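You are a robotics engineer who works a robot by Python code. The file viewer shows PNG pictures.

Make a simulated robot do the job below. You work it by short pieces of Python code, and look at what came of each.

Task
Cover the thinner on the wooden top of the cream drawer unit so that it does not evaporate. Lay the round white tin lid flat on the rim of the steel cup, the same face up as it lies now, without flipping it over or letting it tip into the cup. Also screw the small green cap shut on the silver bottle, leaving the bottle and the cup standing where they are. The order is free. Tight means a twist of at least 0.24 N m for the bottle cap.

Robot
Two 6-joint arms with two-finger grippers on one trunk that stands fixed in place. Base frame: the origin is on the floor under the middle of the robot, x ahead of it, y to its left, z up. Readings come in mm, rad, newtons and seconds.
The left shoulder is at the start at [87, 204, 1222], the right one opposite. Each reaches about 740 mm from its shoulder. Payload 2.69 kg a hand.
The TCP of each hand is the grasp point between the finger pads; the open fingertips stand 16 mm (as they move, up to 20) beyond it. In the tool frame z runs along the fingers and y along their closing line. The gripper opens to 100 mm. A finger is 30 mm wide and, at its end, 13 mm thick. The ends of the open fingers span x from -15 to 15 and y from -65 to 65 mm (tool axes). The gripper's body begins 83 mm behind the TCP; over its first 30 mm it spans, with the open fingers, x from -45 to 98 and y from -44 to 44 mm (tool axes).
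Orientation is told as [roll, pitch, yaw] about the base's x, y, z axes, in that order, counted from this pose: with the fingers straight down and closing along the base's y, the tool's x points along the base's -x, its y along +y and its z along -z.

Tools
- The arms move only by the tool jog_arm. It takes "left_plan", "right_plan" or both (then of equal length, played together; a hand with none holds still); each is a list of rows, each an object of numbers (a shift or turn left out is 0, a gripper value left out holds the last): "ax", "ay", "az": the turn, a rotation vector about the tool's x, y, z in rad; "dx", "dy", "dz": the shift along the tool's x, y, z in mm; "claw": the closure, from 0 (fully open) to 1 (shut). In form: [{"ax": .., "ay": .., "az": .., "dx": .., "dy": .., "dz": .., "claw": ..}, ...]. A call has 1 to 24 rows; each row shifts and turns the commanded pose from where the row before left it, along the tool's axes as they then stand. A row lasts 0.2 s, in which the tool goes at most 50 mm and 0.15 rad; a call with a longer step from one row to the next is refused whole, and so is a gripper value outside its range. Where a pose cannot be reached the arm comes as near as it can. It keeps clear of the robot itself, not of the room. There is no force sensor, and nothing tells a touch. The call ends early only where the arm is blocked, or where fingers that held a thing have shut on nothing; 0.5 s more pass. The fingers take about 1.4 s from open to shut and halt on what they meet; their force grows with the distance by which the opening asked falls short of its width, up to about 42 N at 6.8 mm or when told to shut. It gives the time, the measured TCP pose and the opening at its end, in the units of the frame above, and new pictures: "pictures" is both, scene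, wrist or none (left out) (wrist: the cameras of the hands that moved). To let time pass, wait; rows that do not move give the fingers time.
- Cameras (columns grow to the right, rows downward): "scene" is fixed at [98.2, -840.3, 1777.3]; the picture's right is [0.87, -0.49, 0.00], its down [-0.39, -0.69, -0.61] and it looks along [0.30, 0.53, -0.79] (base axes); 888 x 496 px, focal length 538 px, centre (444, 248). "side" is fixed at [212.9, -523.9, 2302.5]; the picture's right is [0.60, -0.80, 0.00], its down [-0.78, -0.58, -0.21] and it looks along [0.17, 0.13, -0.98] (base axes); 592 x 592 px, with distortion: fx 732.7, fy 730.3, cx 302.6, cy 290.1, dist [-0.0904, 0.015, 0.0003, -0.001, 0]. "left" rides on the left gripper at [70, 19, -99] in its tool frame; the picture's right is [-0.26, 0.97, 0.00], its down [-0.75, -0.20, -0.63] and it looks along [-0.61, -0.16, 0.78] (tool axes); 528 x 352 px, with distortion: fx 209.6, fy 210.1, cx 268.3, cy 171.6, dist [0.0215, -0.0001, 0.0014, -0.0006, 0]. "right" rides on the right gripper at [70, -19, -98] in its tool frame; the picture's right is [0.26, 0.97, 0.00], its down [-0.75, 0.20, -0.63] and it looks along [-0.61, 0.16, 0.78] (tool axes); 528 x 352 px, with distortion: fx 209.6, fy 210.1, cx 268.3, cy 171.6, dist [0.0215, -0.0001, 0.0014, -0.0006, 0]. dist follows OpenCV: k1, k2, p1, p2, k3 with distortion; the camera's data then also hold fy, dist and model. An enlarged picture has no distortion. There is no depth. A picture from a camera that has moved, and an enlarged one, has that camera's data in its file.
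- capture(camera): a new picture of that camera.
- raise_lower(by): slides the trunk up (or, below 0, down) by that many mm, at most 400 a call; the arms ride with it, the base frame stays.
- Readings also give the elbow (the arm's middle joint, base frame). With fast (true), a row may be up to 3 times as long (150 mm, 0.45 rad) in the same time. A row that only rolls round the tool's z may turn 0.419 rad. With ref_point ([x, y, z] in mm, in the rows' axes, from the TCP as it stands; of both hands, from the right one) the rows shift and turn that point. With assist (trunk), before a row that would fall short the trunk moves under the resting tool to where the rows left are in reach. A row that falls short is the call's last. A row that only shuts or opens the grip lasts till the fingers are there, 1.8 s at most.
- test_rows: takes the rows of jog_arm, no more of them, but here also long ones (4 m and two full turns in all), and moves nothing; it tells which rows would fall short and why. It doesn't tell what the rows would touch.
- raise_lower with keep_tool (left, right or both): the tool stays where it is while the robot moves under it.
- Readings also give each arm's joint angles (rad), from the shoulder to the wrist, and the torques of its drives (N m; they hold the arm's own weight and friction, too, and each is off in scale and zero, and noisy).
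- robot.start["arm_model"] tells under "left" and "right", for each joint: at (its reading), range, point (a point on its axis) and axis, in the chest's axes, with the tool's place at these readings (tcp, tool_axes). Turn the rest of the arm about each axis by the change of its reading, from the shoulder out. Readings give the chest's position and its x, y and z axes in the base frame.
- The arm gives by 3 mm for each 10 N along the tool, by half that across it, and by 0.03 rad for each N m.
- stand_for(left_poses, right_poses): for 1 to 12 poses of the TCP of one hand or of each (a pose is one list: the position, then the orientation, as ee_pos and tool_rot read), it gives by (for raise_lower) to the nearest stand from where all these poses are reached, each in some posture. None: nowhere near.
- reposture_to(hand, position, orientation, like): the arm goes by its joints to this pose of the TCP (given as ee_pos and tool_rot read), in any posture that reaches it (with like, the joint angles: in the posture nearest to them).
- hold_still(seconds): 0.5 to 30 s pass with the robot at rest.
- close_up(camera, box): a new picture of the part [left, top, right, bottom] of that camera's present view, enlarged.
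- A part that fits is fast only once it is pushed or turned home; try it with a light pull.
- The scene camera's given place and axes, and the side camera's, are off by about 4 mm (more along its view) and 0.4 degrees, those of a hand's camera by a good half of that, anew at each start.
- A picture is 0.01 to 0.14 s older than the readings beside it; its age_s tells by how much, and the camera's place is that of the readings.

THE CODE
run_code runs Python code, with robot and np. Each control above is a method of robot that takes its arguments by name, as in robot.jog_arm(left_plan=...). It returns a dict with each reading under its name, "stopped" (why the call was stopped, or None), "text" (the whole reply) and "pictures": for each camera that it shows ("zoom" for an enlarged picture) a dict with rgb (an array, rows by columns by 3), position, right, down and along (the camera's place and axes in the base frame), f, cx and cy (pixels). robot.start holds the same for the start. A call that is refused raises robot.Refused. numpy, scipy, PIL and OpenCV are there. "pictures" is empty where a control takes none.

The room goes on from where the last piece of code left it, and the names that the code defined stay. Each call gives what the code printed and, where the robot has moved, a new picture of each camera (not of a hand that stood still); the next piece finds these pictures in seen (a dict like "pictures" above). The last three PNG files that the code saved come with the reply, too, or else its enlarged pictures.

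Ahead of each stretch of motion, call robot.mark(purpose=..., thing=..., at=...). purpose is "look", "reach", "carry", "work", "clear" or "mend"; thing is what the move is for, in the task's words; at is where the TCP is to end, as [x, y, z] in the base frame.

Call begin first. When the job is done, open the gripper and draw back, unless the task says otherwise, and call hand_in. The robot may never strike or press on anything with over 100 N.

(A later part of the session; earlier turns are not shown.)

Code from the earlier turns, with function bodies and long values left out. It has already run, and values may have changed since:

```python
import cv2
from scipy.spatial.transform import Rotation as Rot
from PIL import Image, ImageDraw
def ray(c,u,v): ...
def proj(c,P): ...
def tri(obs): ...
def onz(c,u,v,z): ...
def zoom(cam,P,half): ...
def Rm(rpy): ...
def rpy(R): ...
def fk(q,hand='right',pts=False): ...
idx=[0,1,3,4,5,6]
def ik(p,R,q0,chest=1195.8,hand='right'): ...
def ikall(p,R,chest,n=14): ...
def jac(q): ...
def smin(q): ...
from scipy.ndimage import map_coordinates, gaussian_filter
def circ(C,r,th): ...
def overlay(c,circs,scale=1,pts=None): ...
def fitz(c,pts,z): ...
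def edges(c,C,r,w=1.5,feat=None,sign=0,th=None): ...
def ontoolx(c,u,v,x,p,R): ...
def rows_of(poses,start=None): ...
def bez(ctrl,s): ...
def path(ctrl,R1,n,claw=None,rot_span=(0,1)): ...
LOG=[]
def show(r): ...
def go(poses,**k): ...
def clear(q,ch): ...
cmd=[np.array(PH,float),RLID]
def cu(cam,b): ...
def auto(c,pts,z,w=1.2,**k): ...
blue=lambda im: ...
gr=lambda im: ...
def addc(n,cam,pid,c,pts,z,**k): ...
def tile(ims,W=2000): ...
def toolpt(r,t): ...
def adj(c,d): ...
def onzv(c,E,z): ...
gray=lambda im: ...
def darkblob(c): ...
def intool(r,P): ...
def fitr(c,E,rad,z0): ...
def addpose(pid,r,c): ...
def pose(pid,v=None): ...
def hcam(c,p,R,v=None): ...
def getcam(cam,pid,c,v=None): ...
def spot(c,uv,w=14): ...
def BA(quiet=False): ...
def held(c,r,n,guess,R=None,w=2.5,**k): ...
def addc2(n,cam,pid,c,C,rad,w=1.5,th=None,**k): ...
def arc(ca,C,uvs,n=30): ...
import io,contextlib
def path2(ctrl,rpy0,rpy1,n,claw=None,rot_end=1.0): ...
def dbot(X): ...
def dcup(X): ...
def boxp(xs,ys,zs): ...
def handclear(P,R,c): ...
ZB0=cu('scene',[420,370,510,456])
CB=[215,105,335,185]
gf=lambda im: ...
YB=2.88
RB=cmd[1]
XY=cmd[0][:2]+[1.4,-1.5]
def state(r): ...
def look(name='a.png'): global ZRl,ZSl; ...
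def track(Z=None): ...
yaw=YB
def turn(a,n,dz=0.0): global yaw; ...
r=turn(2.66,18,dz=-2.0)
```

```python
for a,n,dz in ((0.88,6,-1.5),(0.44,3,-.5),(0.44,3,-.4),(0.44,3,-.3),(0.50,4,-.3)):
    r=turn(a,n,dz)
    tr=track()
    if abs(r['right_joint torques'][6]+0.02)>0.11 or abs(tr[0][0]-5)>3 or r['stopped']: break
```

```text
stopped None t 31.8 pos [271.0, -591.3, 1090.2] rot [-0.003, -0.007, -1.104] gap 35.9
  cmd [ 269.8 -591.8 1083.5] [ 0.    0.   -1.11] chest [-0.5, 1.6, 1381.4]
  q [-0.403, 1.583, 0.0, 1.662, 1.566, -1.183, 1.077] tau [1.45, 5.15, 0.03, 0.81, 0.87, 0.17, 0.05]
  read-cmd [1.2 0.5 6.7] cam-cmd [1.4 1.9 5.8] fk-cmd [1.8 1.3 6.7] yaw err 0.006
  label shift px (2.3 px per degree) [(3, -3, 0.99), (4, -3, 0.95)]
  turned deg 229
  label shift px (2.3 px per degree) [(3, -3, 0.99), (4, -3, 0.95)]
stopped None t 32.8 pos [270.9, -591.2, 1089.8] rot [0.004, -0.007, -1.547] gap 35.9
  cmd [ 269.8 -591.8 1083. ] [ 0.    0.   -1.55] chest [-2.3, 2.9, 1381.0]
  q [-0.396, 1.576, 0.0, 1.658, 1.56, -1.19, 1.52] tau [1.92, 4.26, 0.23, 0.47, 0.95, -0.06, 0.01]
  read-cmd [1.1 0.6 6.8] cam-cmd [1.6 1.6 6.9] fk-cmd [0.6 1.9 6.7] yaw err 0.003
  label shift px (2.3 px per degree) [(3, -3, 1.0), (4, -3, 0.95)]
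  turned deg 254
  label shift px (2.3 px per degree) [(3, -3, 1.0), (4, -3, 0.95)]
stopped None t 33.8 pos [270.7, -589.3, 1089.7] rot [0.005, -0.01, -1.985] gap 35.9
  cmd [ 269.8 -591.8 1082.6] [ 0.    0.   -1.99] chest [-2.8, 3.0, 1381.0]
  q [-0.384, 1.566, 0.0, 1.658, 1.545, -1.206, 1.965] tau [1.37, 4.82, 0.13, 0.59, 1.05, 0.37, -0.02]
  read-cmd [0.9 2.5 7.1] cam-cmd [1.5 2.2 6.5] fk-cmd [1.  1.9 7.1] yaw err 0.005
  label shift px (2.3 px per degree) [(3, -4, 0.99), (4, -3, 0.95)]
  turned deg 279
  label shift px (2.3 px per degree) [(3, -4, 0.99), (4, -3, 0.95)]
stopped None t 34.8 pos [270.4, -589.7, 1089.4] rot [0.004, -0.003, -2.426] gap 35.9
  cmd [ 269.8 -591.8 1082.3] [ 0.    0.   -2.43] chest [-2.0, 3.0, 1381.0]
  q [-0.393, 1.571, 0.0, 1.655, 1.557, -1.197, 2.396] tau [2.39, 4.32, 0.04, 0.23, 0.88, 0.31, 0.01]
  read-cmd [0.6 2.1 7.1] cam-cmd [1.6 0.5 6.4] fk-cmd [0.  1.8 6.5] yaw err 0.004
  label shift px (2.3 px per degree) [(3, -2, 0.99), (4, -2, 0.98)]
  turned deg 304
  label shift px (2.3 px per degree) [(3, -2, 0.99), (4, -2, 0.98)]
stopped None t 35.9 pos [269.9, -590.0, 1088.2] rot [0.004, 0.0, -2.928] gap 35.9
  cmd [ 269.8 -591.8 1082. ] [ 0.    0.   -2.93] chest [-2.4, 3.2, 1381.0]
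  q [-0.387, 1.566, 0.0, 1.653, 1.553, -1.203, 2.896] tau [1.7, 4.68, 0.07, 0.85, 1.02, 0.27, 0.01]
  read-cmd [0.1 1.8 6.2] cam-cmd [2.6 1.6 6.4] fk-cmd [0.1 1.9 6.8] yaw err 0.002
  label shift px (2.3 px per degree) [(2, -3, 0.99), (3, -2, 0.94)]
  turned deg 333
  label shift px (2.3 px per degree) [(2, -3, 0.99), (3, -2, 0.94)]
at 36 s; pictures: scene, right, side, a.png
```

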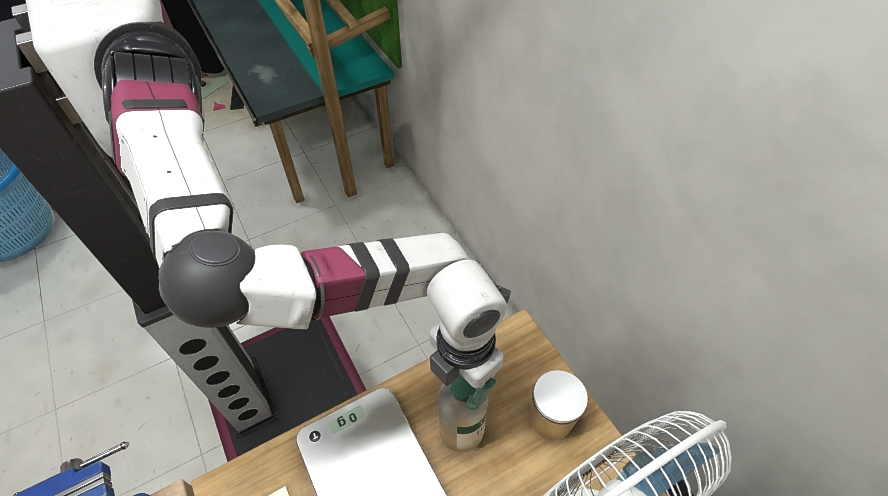

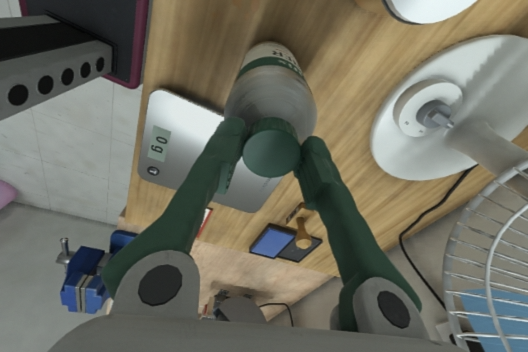

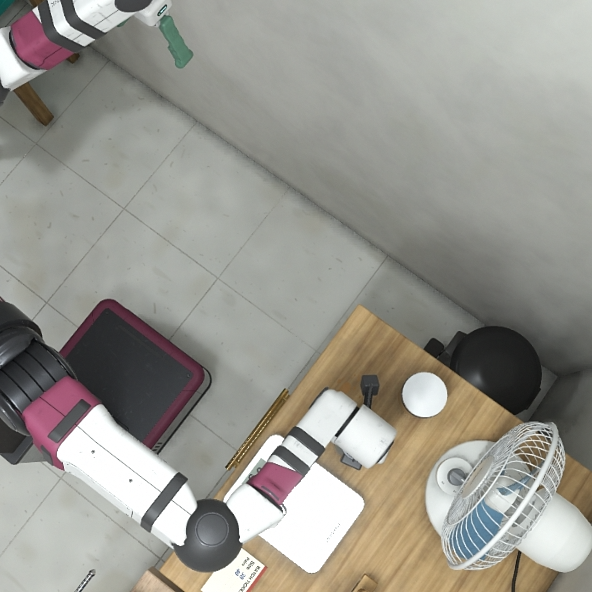

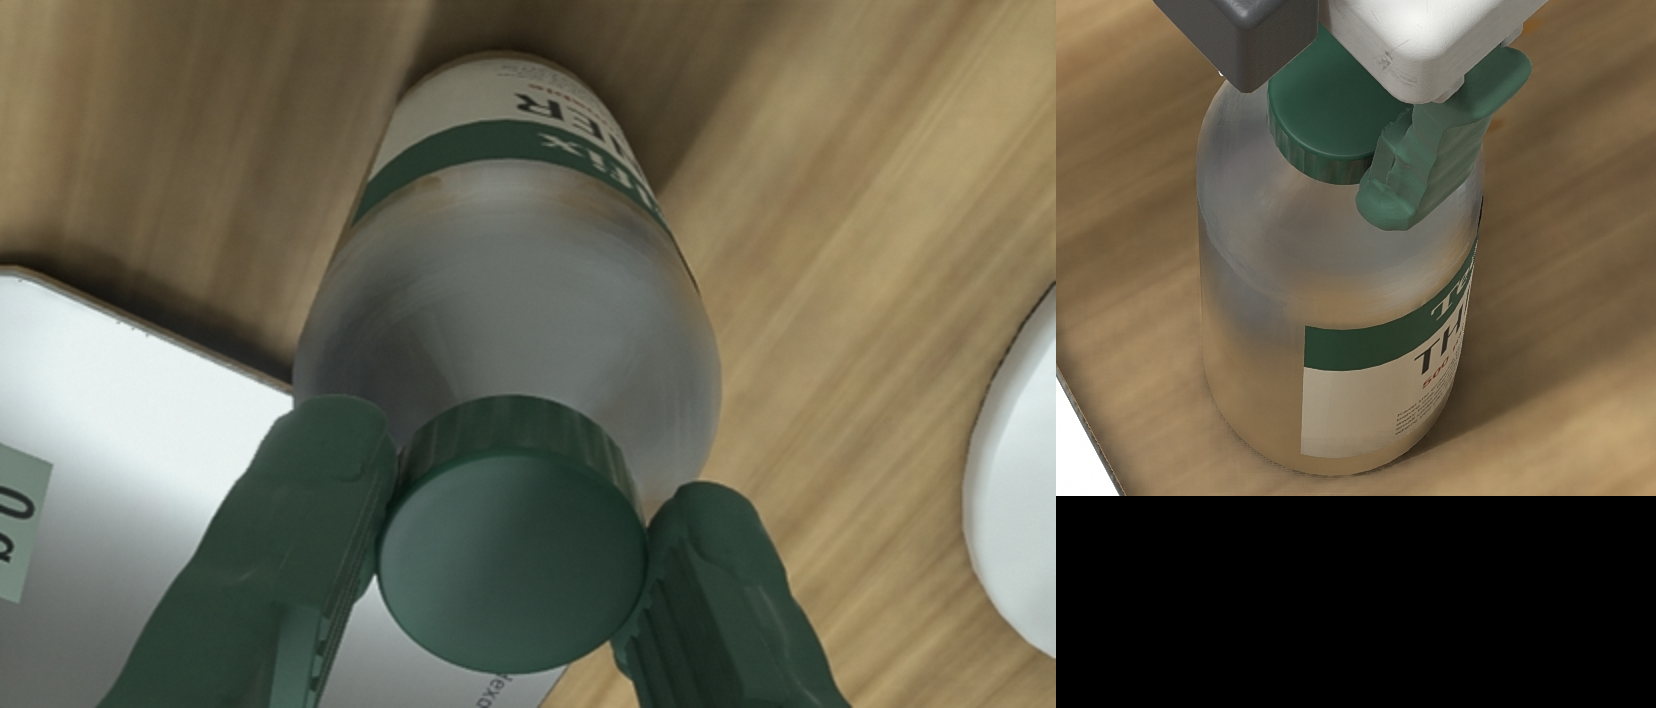

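```python
PR_=np.array([270.4,-591.3,1089.3])
robot.mark(purpose='work',thing='small green cap',at=[float(x) for x in PR_])
r=go([(PR_,cmd[1]),(PR_,cmd[1],0.48)],pictures='wrist');state(r);look('b.png');track()
if r['right_finger_gap']>46:
    back=4.0;w=np.array([.5,.85,1,1,1,1,1,1,1,1,.85,.5]);w=w/w.sum()*back
    r=robot.jog_arm(right_plan=[dict(az=float(-a)) for a in w],pictures='wrist');done=YB-yaw;yaw+=back;YB=yaw+done;cmd[1]=Rm([0,0,yaw]);show(r);state(r);look();track()
    Z=cu('right',CB);ct2,im=held(Z,r,'cap',[0,0,7],w=2.0,feat=gf,sign=-1);Image.fromarray(im).save('c.png')
```

```text
stopped None t 37.0 pos [272.6, -590.7, 1088.3] rot [0.002, -0.002, -2.928] gap 52.1
  cmd [ 270.4 -591.3 1089.3] [ 0.    0.   -2.93] chest [0.4, -0.4, 1380.9]
  q [-0.412, 1.59, 0.0, 1.672, 1.569, -1.176, 2.909] tau [4.82, 8.83, -0.05, -0.43, -1.0, 0.03, 0.01]
  read-cmd [ 2.2  0.6 -1. ] cam-cmd [ 2.8  0.2 -1.4] fk-cmd [ 1.2  1.3 -0.9] yaw err 0.002
  label shift px (2.3 px per degree) [(3, -2, 0.99), (4, -1, 0.96)]
stopped None t 39.7 pos [271.1, -590.9, 1087.3] rot [0.004, 0.002, 1.078] gap 52.1
  cmd [ 270.4 -591.3 1089.3] [0.   0.   1.07] chest [0.2, -0.3, 1380.9]
  q [-0.398, 1.581, 0.0, 1.656, 1.571, -1.192, -1.108] tau [3.68, 8.59, 0.11, -0.02, -1.1, 0.14, 0.01]
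  read-cmd [ 0.7  0.4 -2. ] cam-cmd [ 0.7  0.4 -1. ] fk-cmd [ 1.1 -0.7 -0.7] yaw err 0.008
  label shift px (2.3 px per degree) [(3, -2, 0.99), (4, -2, 0.92)]
cap in tool [-0.787  0.405  7.136] err 0.047 71
at 40 s; pictures: scene, right, side, b.png, a.png, c.png
```

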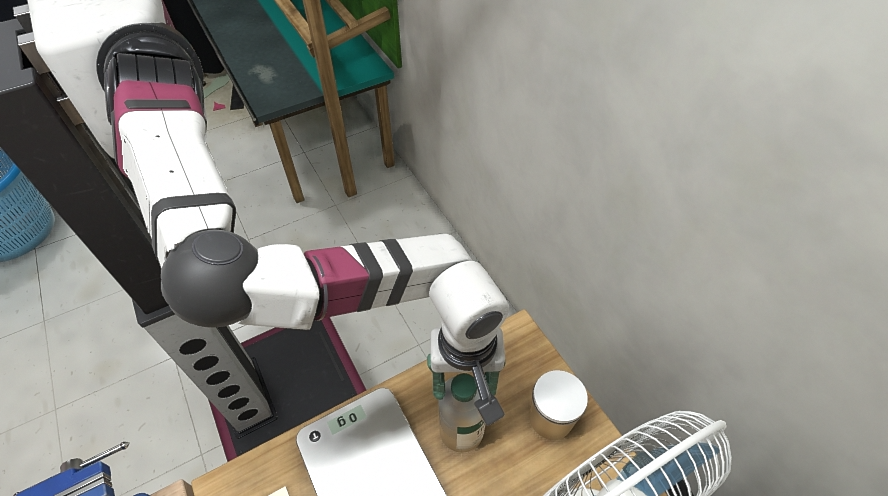

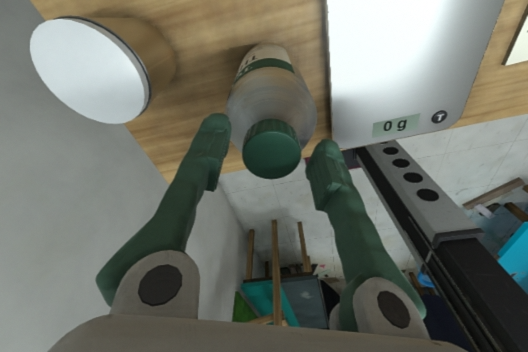

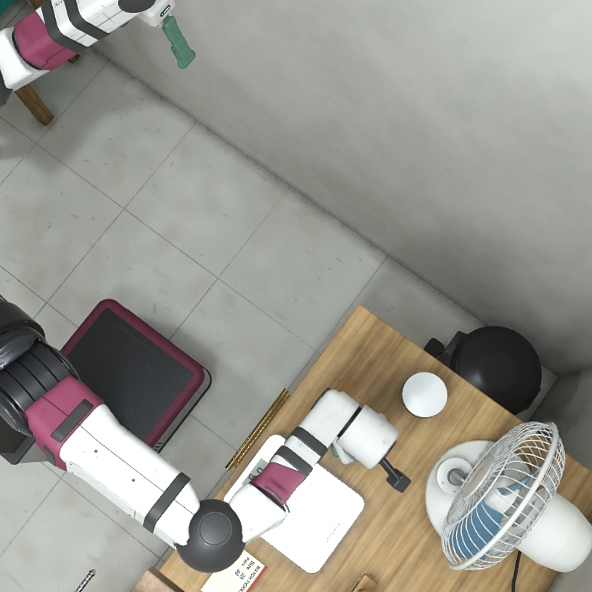

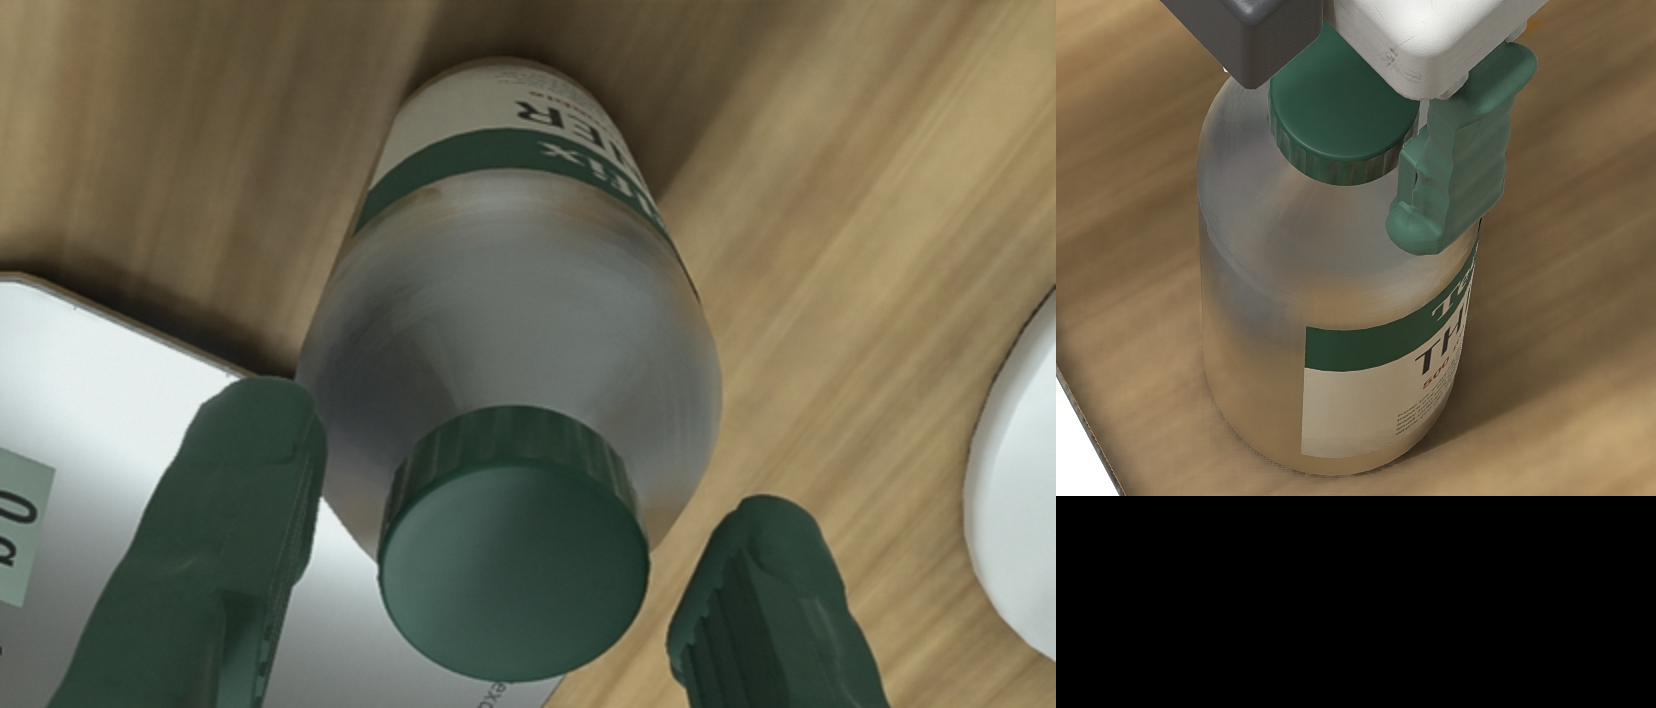

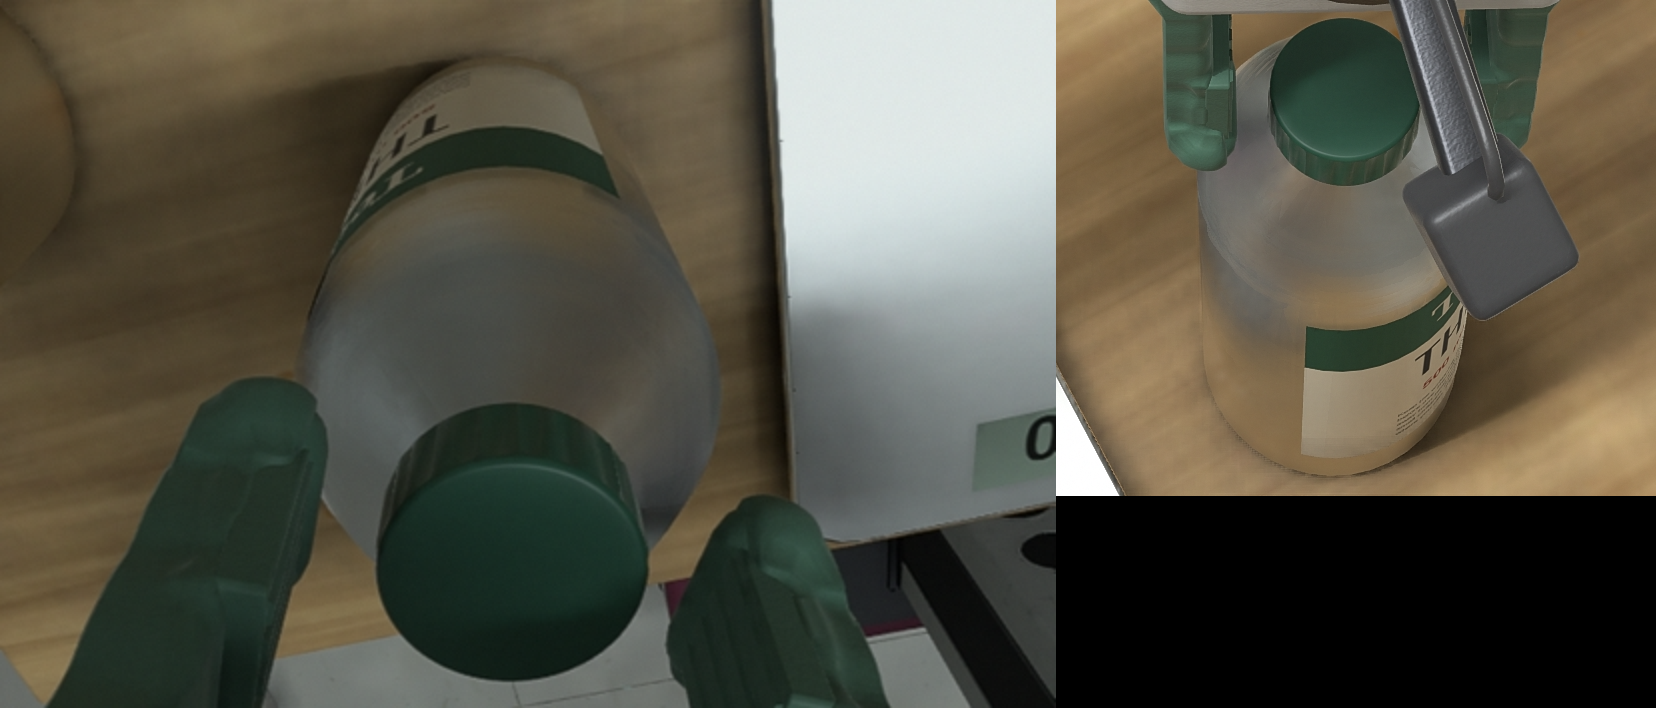

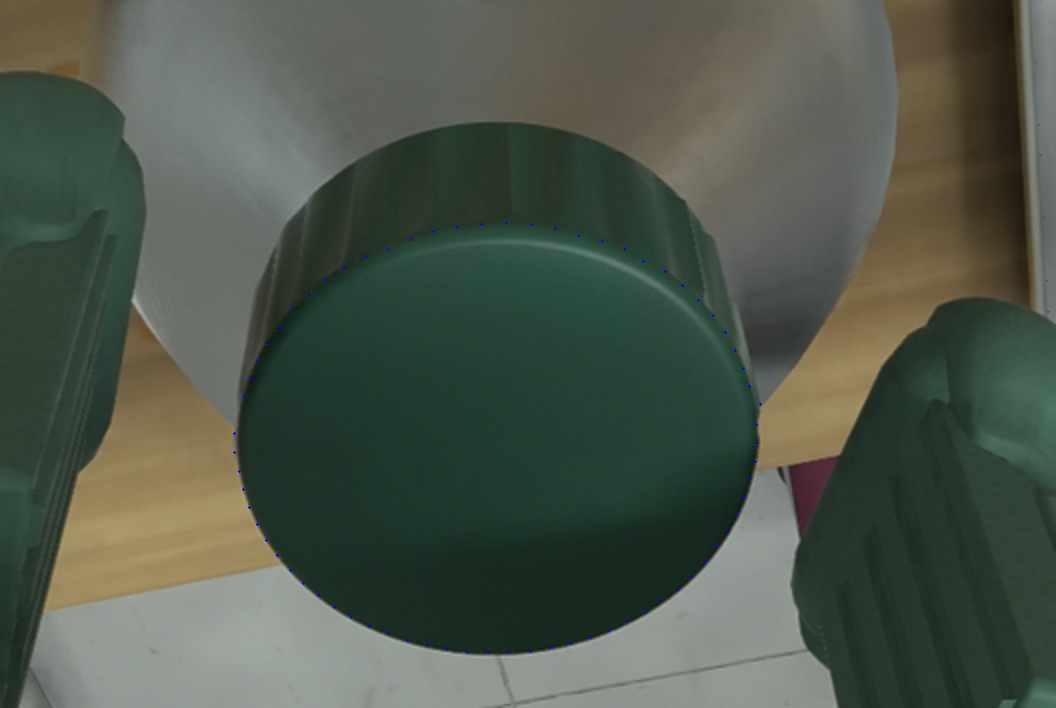

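```python
robot.mark(purpose='work',thing='small green cap',at=[271.0,-590.5,1087.0])
r=go([(cmd[0],cmd[1],1.0),(cmd[0]+[0,0,-4.5],cmd[1]),(cmd[0]+[0,0,-8.5],cmd[1])]);state(r)
for i in range(10):
    r=turn(0.38,3,-0.25)
    with contextlib.redirect_stdout(io.StringIO()): tr=track()
    if abs(r['right_joint torques'][6])>0.10 or abs(tr[0][0]-3)>4 or r['stopped']: break
```

```text
stopped None t 41.5 pos [271.6, -590.4, 1087.5] rot [0.0, 0.006, 1.072] gap 35.7
  cmd [ 270.4 -591.3 1080.8] [0.   0.   1.07] chest [-3.4, 2.0, 1381.3]
  q [-0.368, 1.55, 0.0, 1.648, 1.539, -1.225, -1.105] tau [1.59, 4.03, 0.13, 0.76, 1.23, 0.4, -0.08]
  read-cmd [1.2 0.9 6.7] cam-cmd None fk-cmd [-0.1  0.3  7.8] yaw err 0.002
stopped None t 42.7 pos [270.3, -588.3, 1086.5] rot [-0.002, 0.001, 0.703] gap 35.7
  cmd [ 270.4 -591.3 1080.6] [0.   0.   0.69] chest [-3.6, 4.1, 1380.5]
  q [-0.379, 1.555, 0.0, 1.655, 1.546, -1.213, -0.73] tau [1.08, 4.82, -0.19, -0.26, -0.04, 0.34, 0.17]
  read-cmd [-0.1  3.   6. ] cam-cmd [1.1 3.  7.4] fk-cmd [-0.8  4.2  6.7] yaw err 0.013
  label shift px (2.3 px per degree) [(-24, -19, 0.79), (0, -15, 0.74)]
  turned deg 355
at 43 s; pictures: scene, right, left, side, a.png
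```

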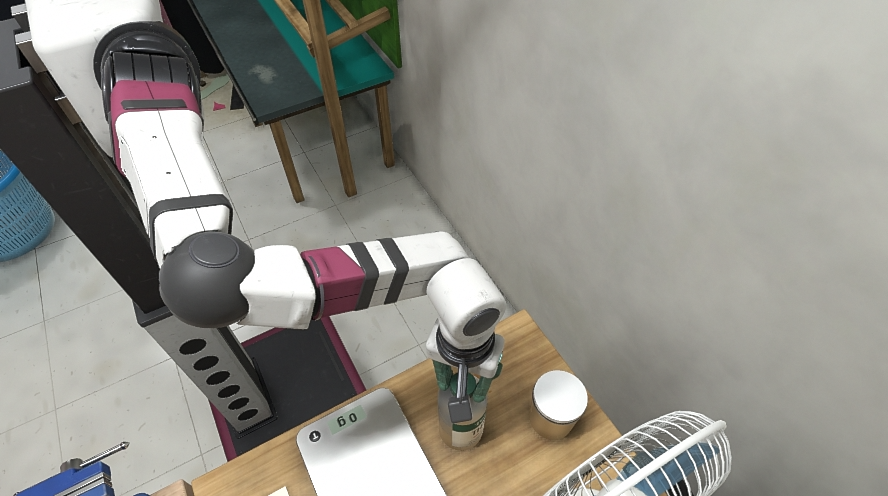

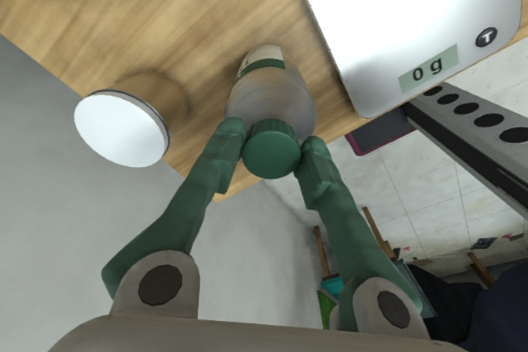

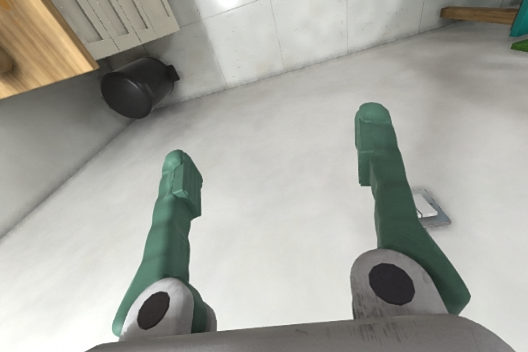

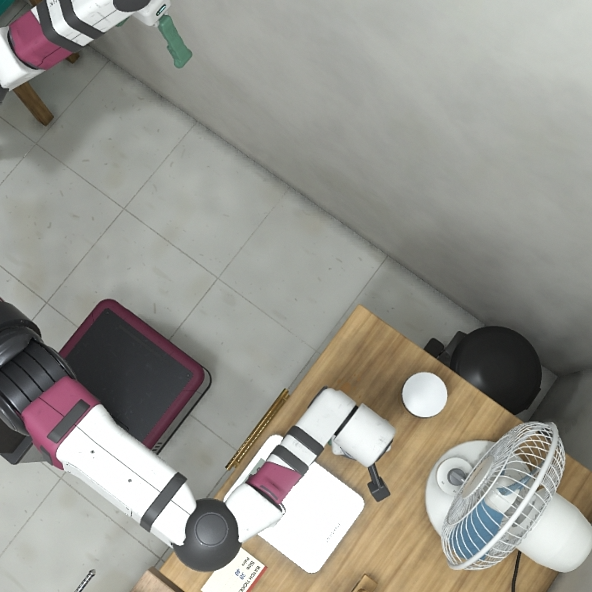

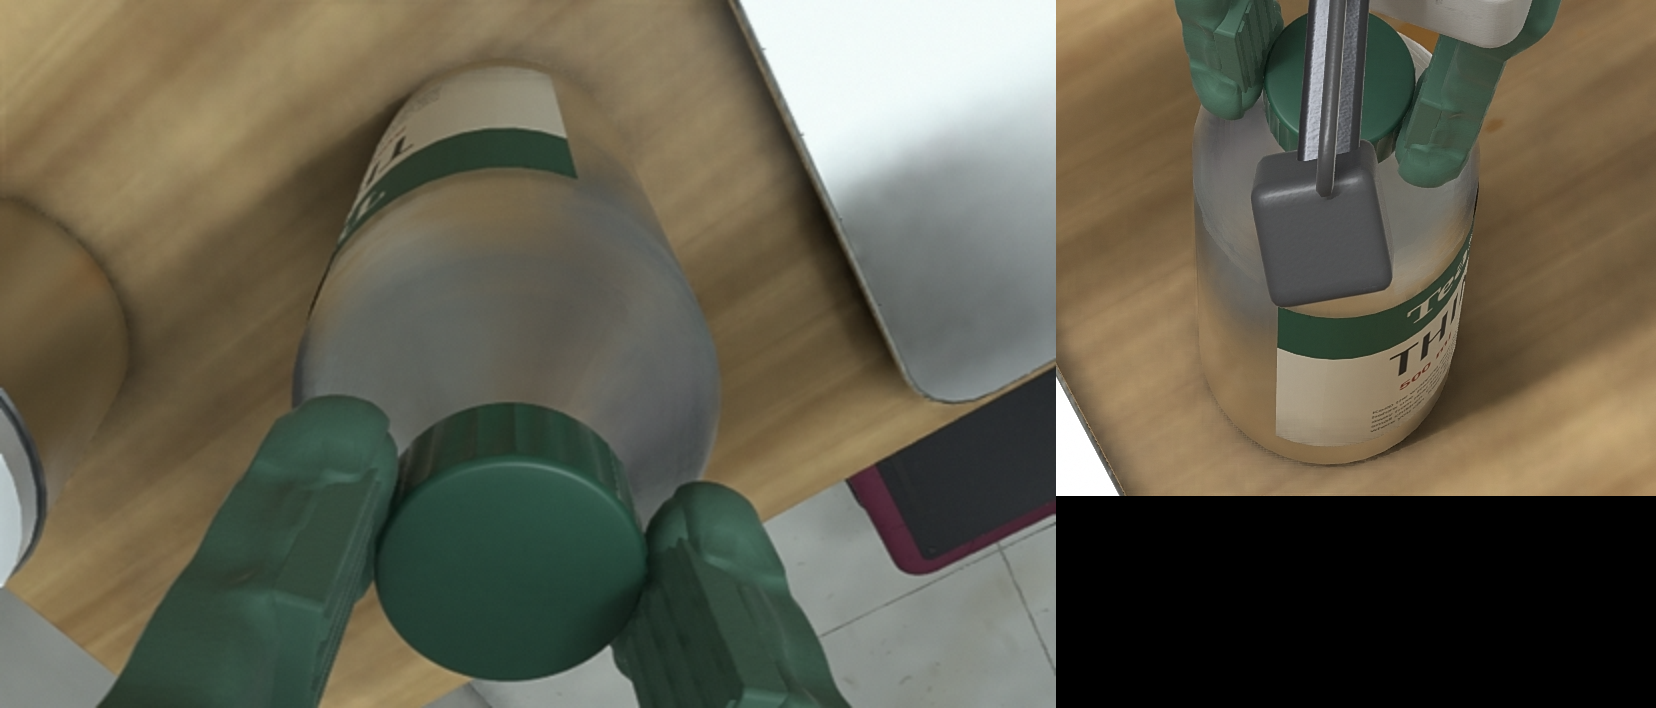

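```python
tau0=np.array([4.5,8.55,0.05,-0.3,-1.08,0.11,-0.02])
def wrench(r):
    J=jac(np.array(r['right_joint angles']));d=(np.array(r['right_joint torques'])-tau0)[idx];s=np.array([.4,.4,.3,.12,.12,.03])
    A=J.T[:,[0,1,2,5]];w=np.linalg.lstsq(A/s[:,None],d/s,rcond=None)[0];print('  Fx,Fy,Fz,Mz',w.round(2));return w
for x in LOG[-2:]: wrench(x)
Zc0=cu('right',CB)
P=cmd[0].copy();d=np.array([1.3,-3.4,-9.0])
r=go([(P+d*k,cmd[1]) for k in (.33,.67,1)],pictures='wrist');state(r);w=wrench(r);look('b.png')
if w[2]>-50 and not r['stopped']:
    r=turn(0.10,2);wrench(r)
    Image.fromarray(tile([Zc0['rgb'],cu('right',CB)['rgb']])).save('c.png')
```

```text
Fx,Fy,Fz,Mz [  0.46   6.07 -13.48   0.04]
  Fx,Fy,Fz,Mz [  0.31   0.45 -13.44  -0.2 ]
stopped None t 43.5 pos [270.5, -588.1, 1086.4] rot [-0.004, 0.006, 0.7] gap 35.7
  cmd [ 271.7 -594.7 1071.6] [0.   0.   0.69] chest [-4.6, 8.6, 1381.4]
  q [-0.34, 1.518, 0.0, 1.627, 1.518, -1.251, -0.745] tau [-0.59, 1.28, 0.43, -0.36, 0.83, 0.75, 0.07]
  read-cmd [-1.2  6.6 14.9] cam-cmd [ 0.1  7.1 16.9] fk-cmd [-0.5  7.4 16.4] yaw err 0.01
  Fx,Fy,Fz,Mz [  1.96   1.03 -24.75  -0.1 ]
stopped None t 44.4 pos [272.3, -587.9, 1087.7] rot [-0.01, 0.007, 0.606] gap 35.7
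  cmd [ 271.7 -594.7 1071.6] [0.   0.   0.59] chest [-4.8, 8.8, 1381.2]
  q [-0.339, 1.517, 0.0, 1.632, 1.51, -1.253, -0.644] tau [-0.4, 1.13, 0.05, -0.62, 0.76, 0.53, 0.14]
  read-cmd [ 0.6  6.8 16.2] cam-cmd [ 0.7  6.5 16.2] fk-cmd [-0.3  7.7 16.5] yaw err 0.016
  label shift px (2.3 px per degree) [(-25, -22, 0.91), (1, -15, 0.79)]
  turned deg 360
  Fx,Fy,Fz,Mz [  1.18   0.8  -24.13  -0.17]
at 44 s; pictures: scene, right, left, side, b.png, a.png, c.png
```

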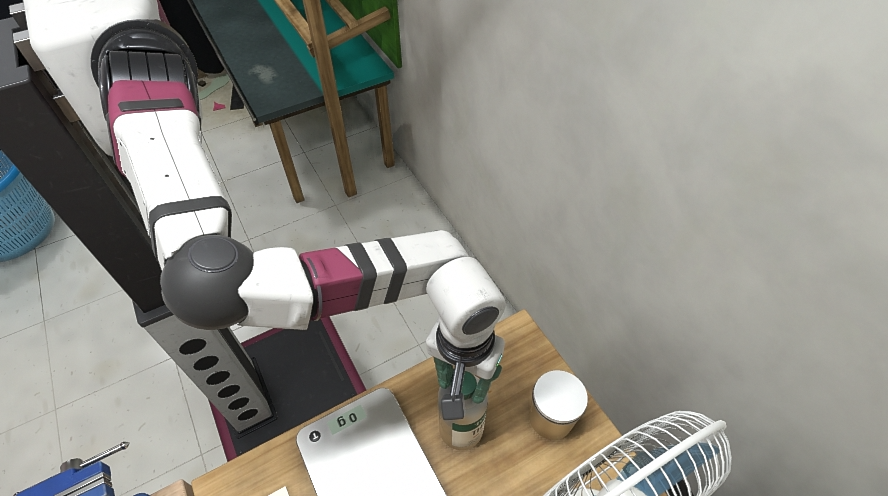

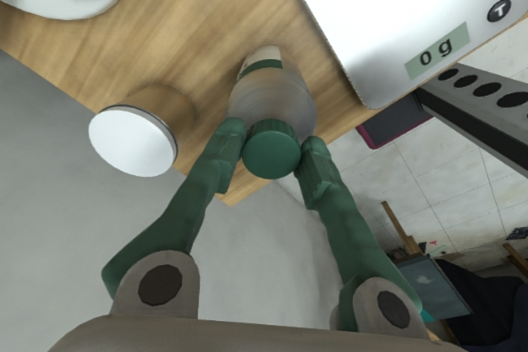

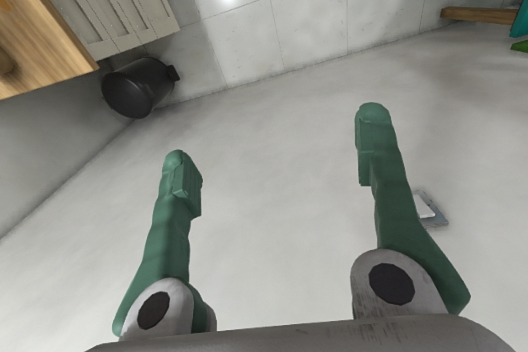

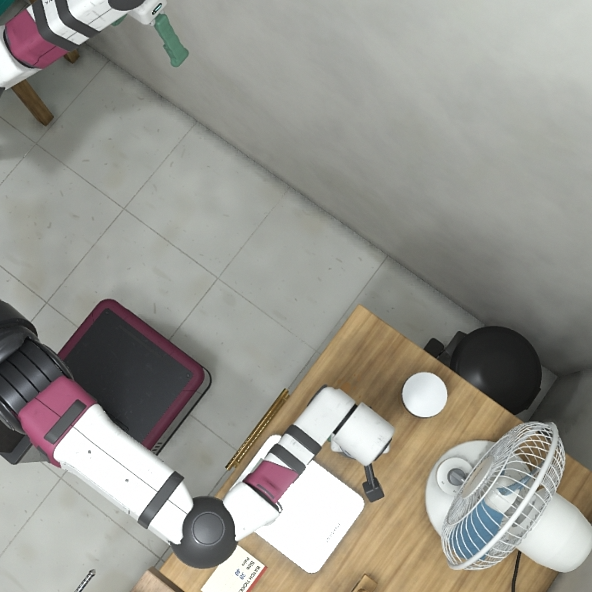

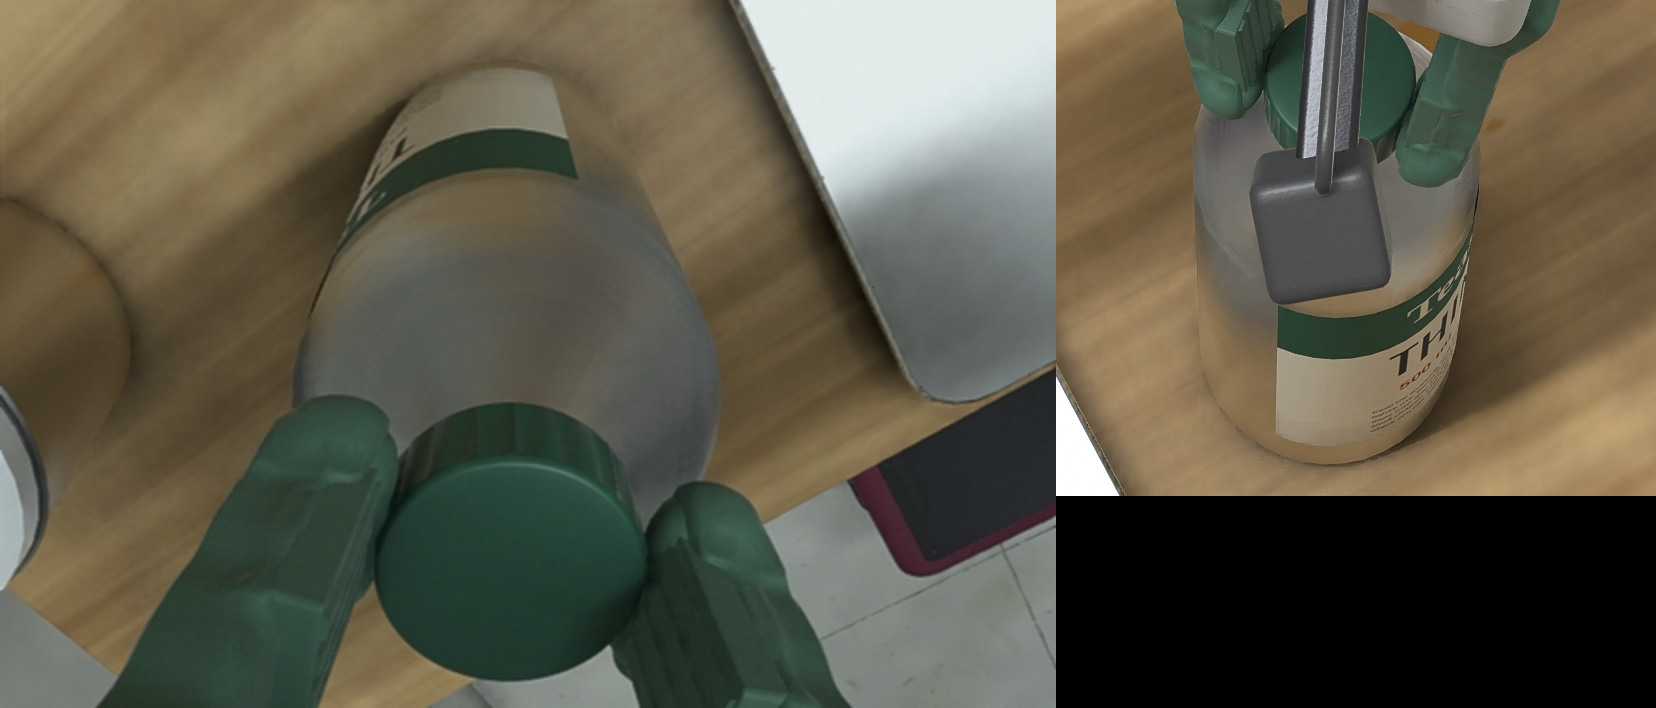

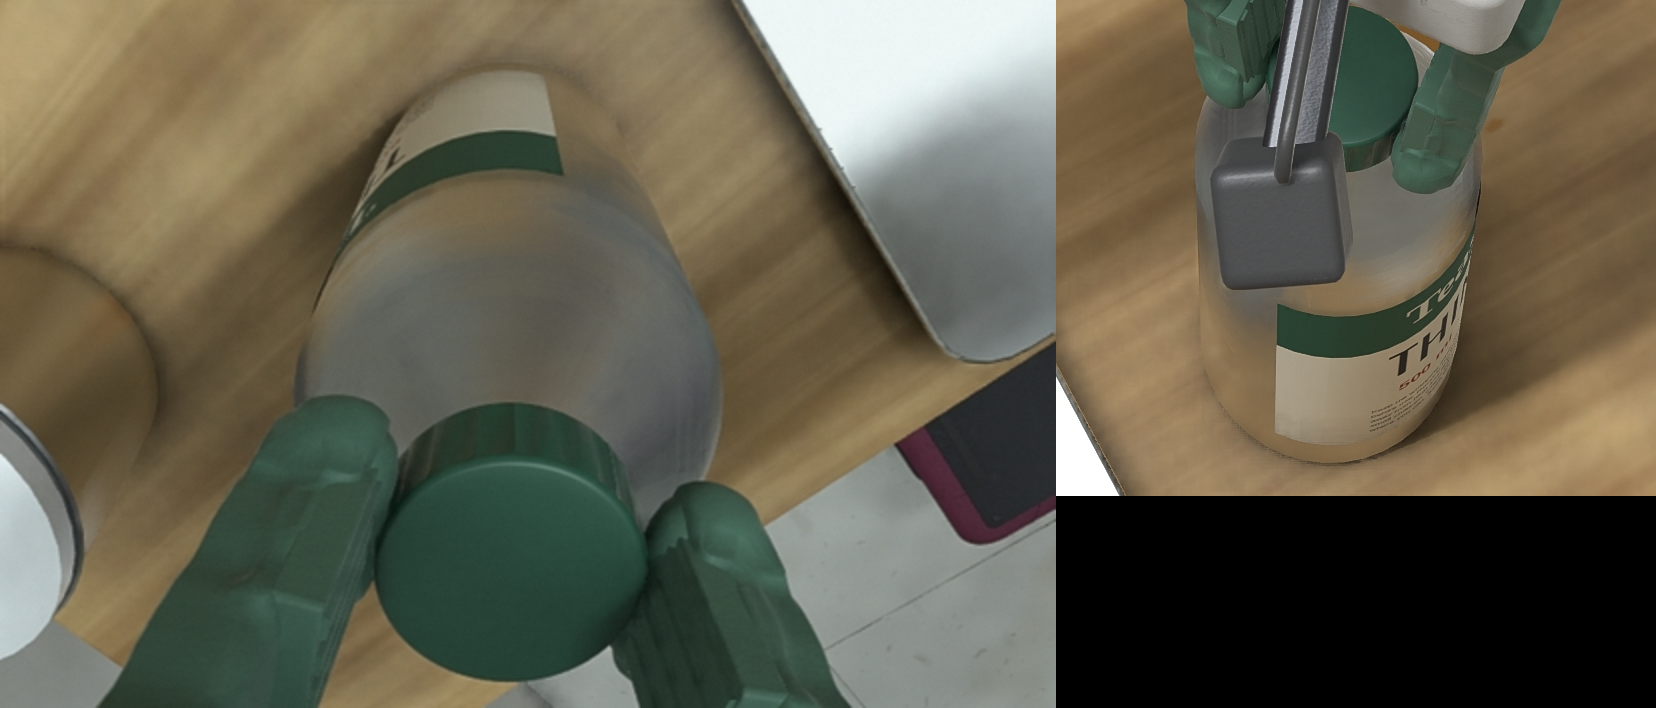

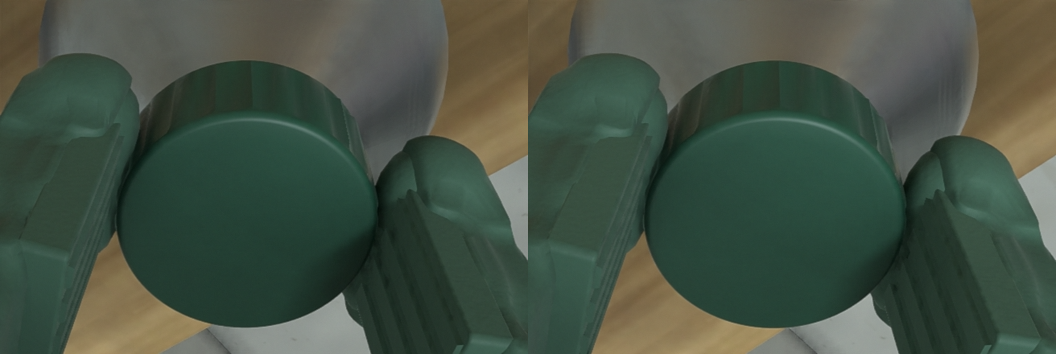

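```python
def turn(a,n,d=(0,0,0),tilt=(0,0)):
    global yaw
    P,R=cmd[0].copy(),cmd[1].copy()
    pp=[(P+np.array(d)*k,Rot.from_rotvec([tilt[0]*k,tilt[1]*k,0]).as_matrix()@R@Rot.from_rotvec([0,0,a*k]).as_matrix()) for k in np.arange(1,n+1)/n]
    r=go(pp,pictures='wrist');yaw-=a;state(r);wrench(r);look();print('  turned deg',round(np.degrees(YB-yaw)),'label edge',labx())
    return r
def labx():
    g=ZSl['rgb'][365:405,280:420,2].astype(float).mean(0);return 280+int(np.argmax(np.gradient(gaussian_filter(g,1))))
x0=labx();print(x0)
r=turn(0.0,3,d=(1.0,-4.8,-11.5),tilt=(0.011,-0.009))
if wrench(r)[2]>-60 and not r['stopped']:
    for i in range(4):
        r=turn(0.10,1)
        if r['right_joint torques'][6]>0.33 or abs(labx()-x0)>3 or r['stopped']: break
Image.fromarray(tile([Zc0['rgb'],cu('right',CB)['rgb']])).save('c.png')
```

```text
369
stopped stopped in row 3 (right hand): the arm was blocked; the commanded pose is now the measured one t 45.2 pos [276.9, -595.4, 1087.6] rot [0.009, 0.005, 0.603] gap 35.7
  cmd [ 272.7 -599.5 1060. ] [ 0.004 -0.014  0.59 ] chest [0.3, -0.7, 1380.3]
  q [-0.314, 1.522, 0.0, 1.611, 1.527, -1.283, -0.66] tau [2.44, 5.14, 0.09, -0.38, -1.12, 1.01, -0.03]
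t: 45.2
left_ee_pos: [543.0, -13.1, 1372.1]
left_tool_rot: [0.0, -0.002, 0.0]
left_finger_gap: 99.9
left_joint angles: [1.97, -0.094, 0.0, 0.248, 0.48, -2.023, 0.625]
left_joint torques: [12.94, 6.28, 0.77, 5.13, -0.81, -0.06, 0.02]
left_elbow: [320.9, 61.7, 1495.3]
right_ee_pos: [276.9, -595.4, 1087.6]
right_tool_rot: [0.009, 0.005, 0.603]
right_finger_gap: 35.7
right_joint angles: [-0.314, 1.522, 0.0, 1.611, 1.527, -1.283, -0.66]
right_joint torques: [2.44, 5.14, 0.09, -0.38, -1.12, 1.01, -0.03]
right_elbow: [58.8, -500.4, 1363.9]
right joints allow a turn about the tool's z of: [3.665, -2.269]
trunk travel left (down, up): [-939.0, 1.0]
chest position: [0.3, -0.7, 1380.3]
chest axes: [[1.0, -0.0004, 0.0002], [0.0004, 1.0, 0.0002], [-0.0002, -0.0002, 1.0]]
stopped in row 3 (right hand): the arm was blocked; the commanded pose is now the measured one
  read-cmd [ 4.2  4.1 27.5] cam-cmd [ 4.6  3.  27. ] fk-cmd [ 5.   2.9 28.3] yaw err 0.013
  Fx,Fy,Fz,Mz [  3.75  -3.72 -14.03   0.01]
  turned deg 360 label edge 391
  Fx,Fy,Fz,Mz [  3.75  -3.72 -14.03   0.01]
at 45 s; pictures: scene, right, left, side, a.png, c.png
```

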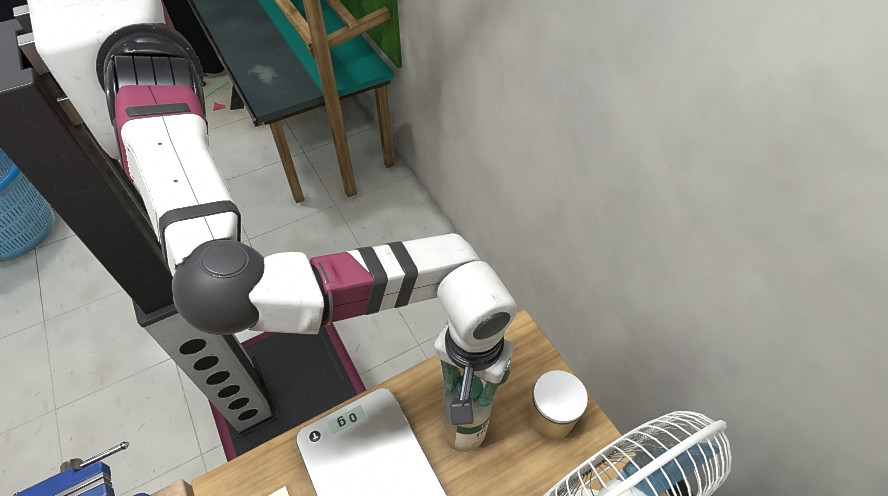

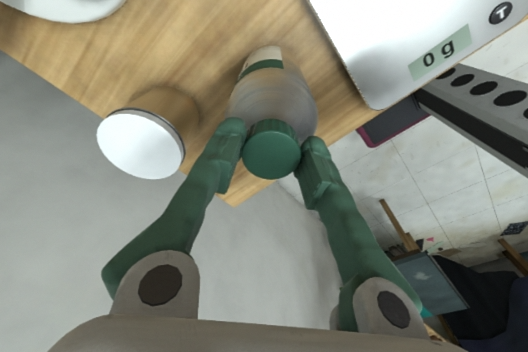

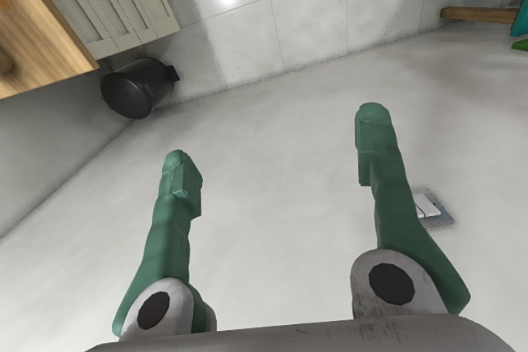

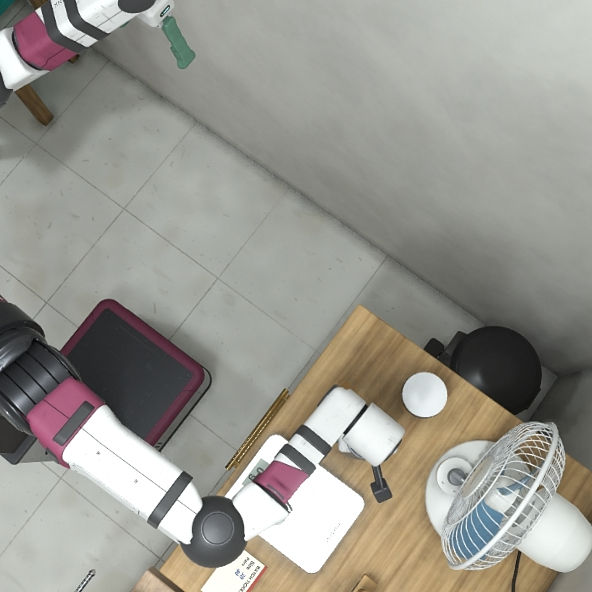

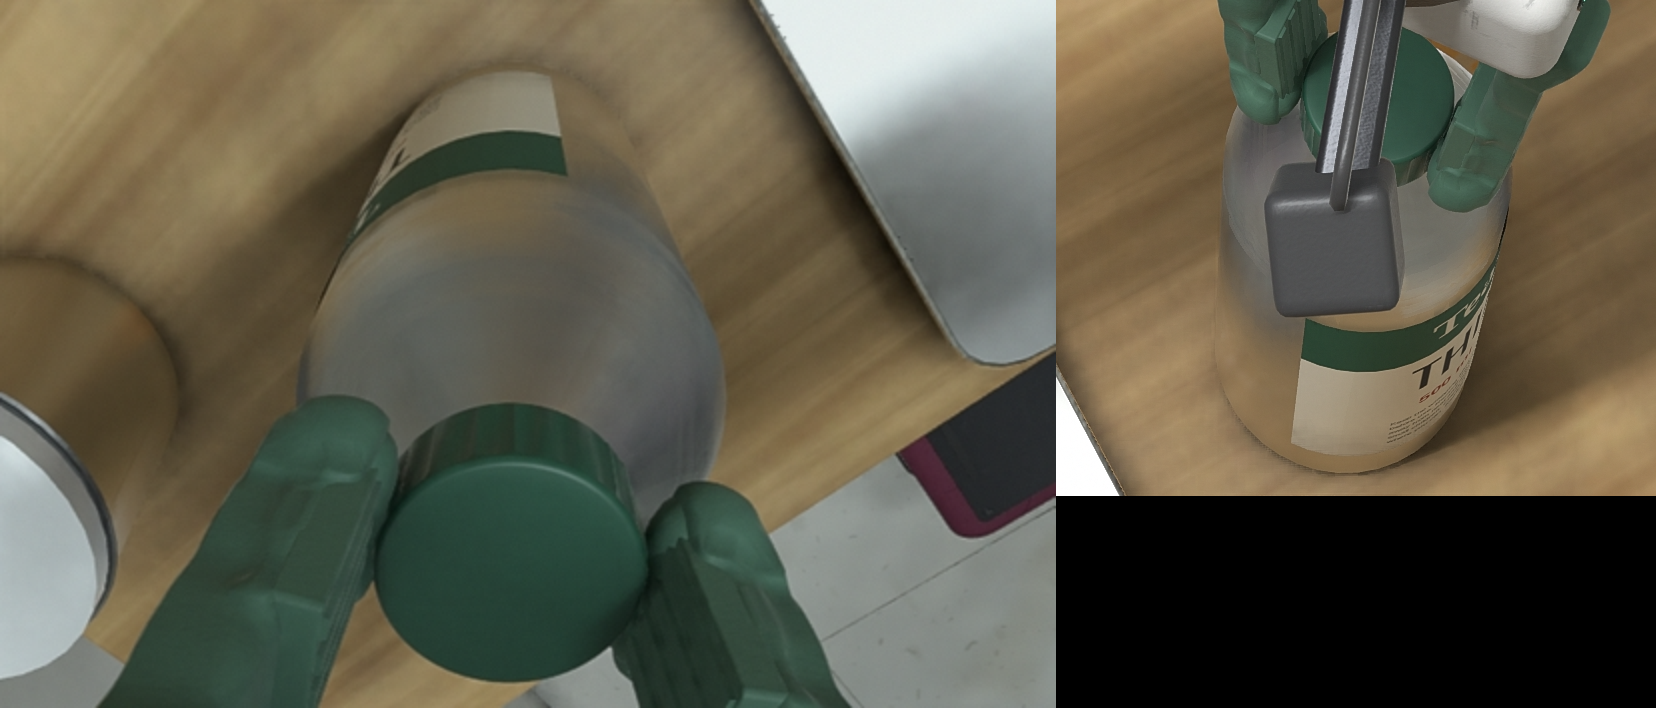

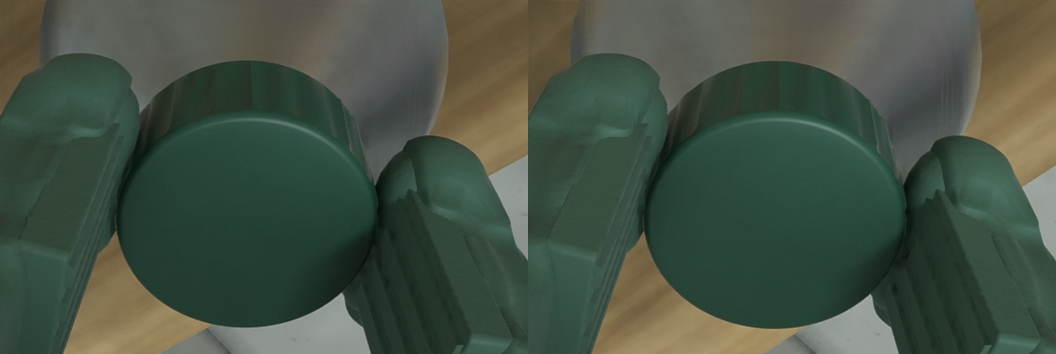

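```python
r=robot.hold_still(seconds=0.5);show(r);wrench(r);rS=r
c=robot.capture(camera='right')['pictures']['right'];addpose(9,r,c)
look();Zd=cu('side',[305,390,404,489])
Image.fromarray(tile([ZB0['rgb'][:,150:750],ZSl['rgb'][:,150:750]])).save('b.png')
for x in LOG[-6:]: print(x['chest position'],x['chest axes'],x['left_ee_pos'])
```

```text
stopped None t 45.7 pos [275.1, -594.1, 1087.1] rot [-0.001, 0.006, 0.603] gap 35.7
  cmd [ 272.7 -599.5 1060. ] [ 0.004 -0.014  0.59 ] chest [-2.5, 1.0, 1381.3]
  q [-0.318, 1.515, 0.0, 1.614, 1.513, -1.276, -0.654] tau [3.37, 6.4, 0.01, -0.44, -0.73, 0.72, -0.04]
  Fx,Fy,Fz,Mz [ 2.49 -1.09 -8.69  0.02]
9 read [275.1, -594.1, 1087.1] [-0.001, 0.006, 0.603] cam [ 275.7 -593.7 1087.4] [-0.001  0.007  0.604]
[0.4, -0.4, 1380.9] [[1.0, 0.0002, -0.0003], [-0.0002, 1.0, 0.0005], [0.0003, -0.0005, 1.0]] [543.2, -13.6, 1372.3]
[-3.4, 2.0, 1381.3] [[1.0, -0.0005, 0.0017], [0.0005, 1.0, -0.0021], [-0.0017, 0.0021, 1.0]] [540.0, -10.4, 1373.2]
[-3.6, 4.1, 1380.5] [[1.0, 0.0004, 0.0018], [-0.0004, 1.0, -0.0029], [-0.0018, 0.0029, 1.0]] [541.0, -8.7, 1372.7]
[-4.6, 8.6, 1381.4] [[1.0, 0.0001, 0.0032], [-0.0001, 1.0, -0.0065], [-0.0032, 0.0065, 1.0]] [538.7, -4.7, 1373.9]
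[-4.8, 8.8, 1381.2] [[1.0, -0.0001, 0.0034], [0.0001, 1.0, -0.0066], [-0.0034, 0.0066, 1.0]] [538.5, -4.3, 1374.1]
[0.3, -0.7, 1380.3] [[1.0, -0.0004, 0.0002], [0.0004, 1.0, 0.0002], [-0.0002, -0.0002, 1.0]] [543.0, -13.1, 1372.1]
at 46 s; pictures: scene, left, side, a.png, b.png
```

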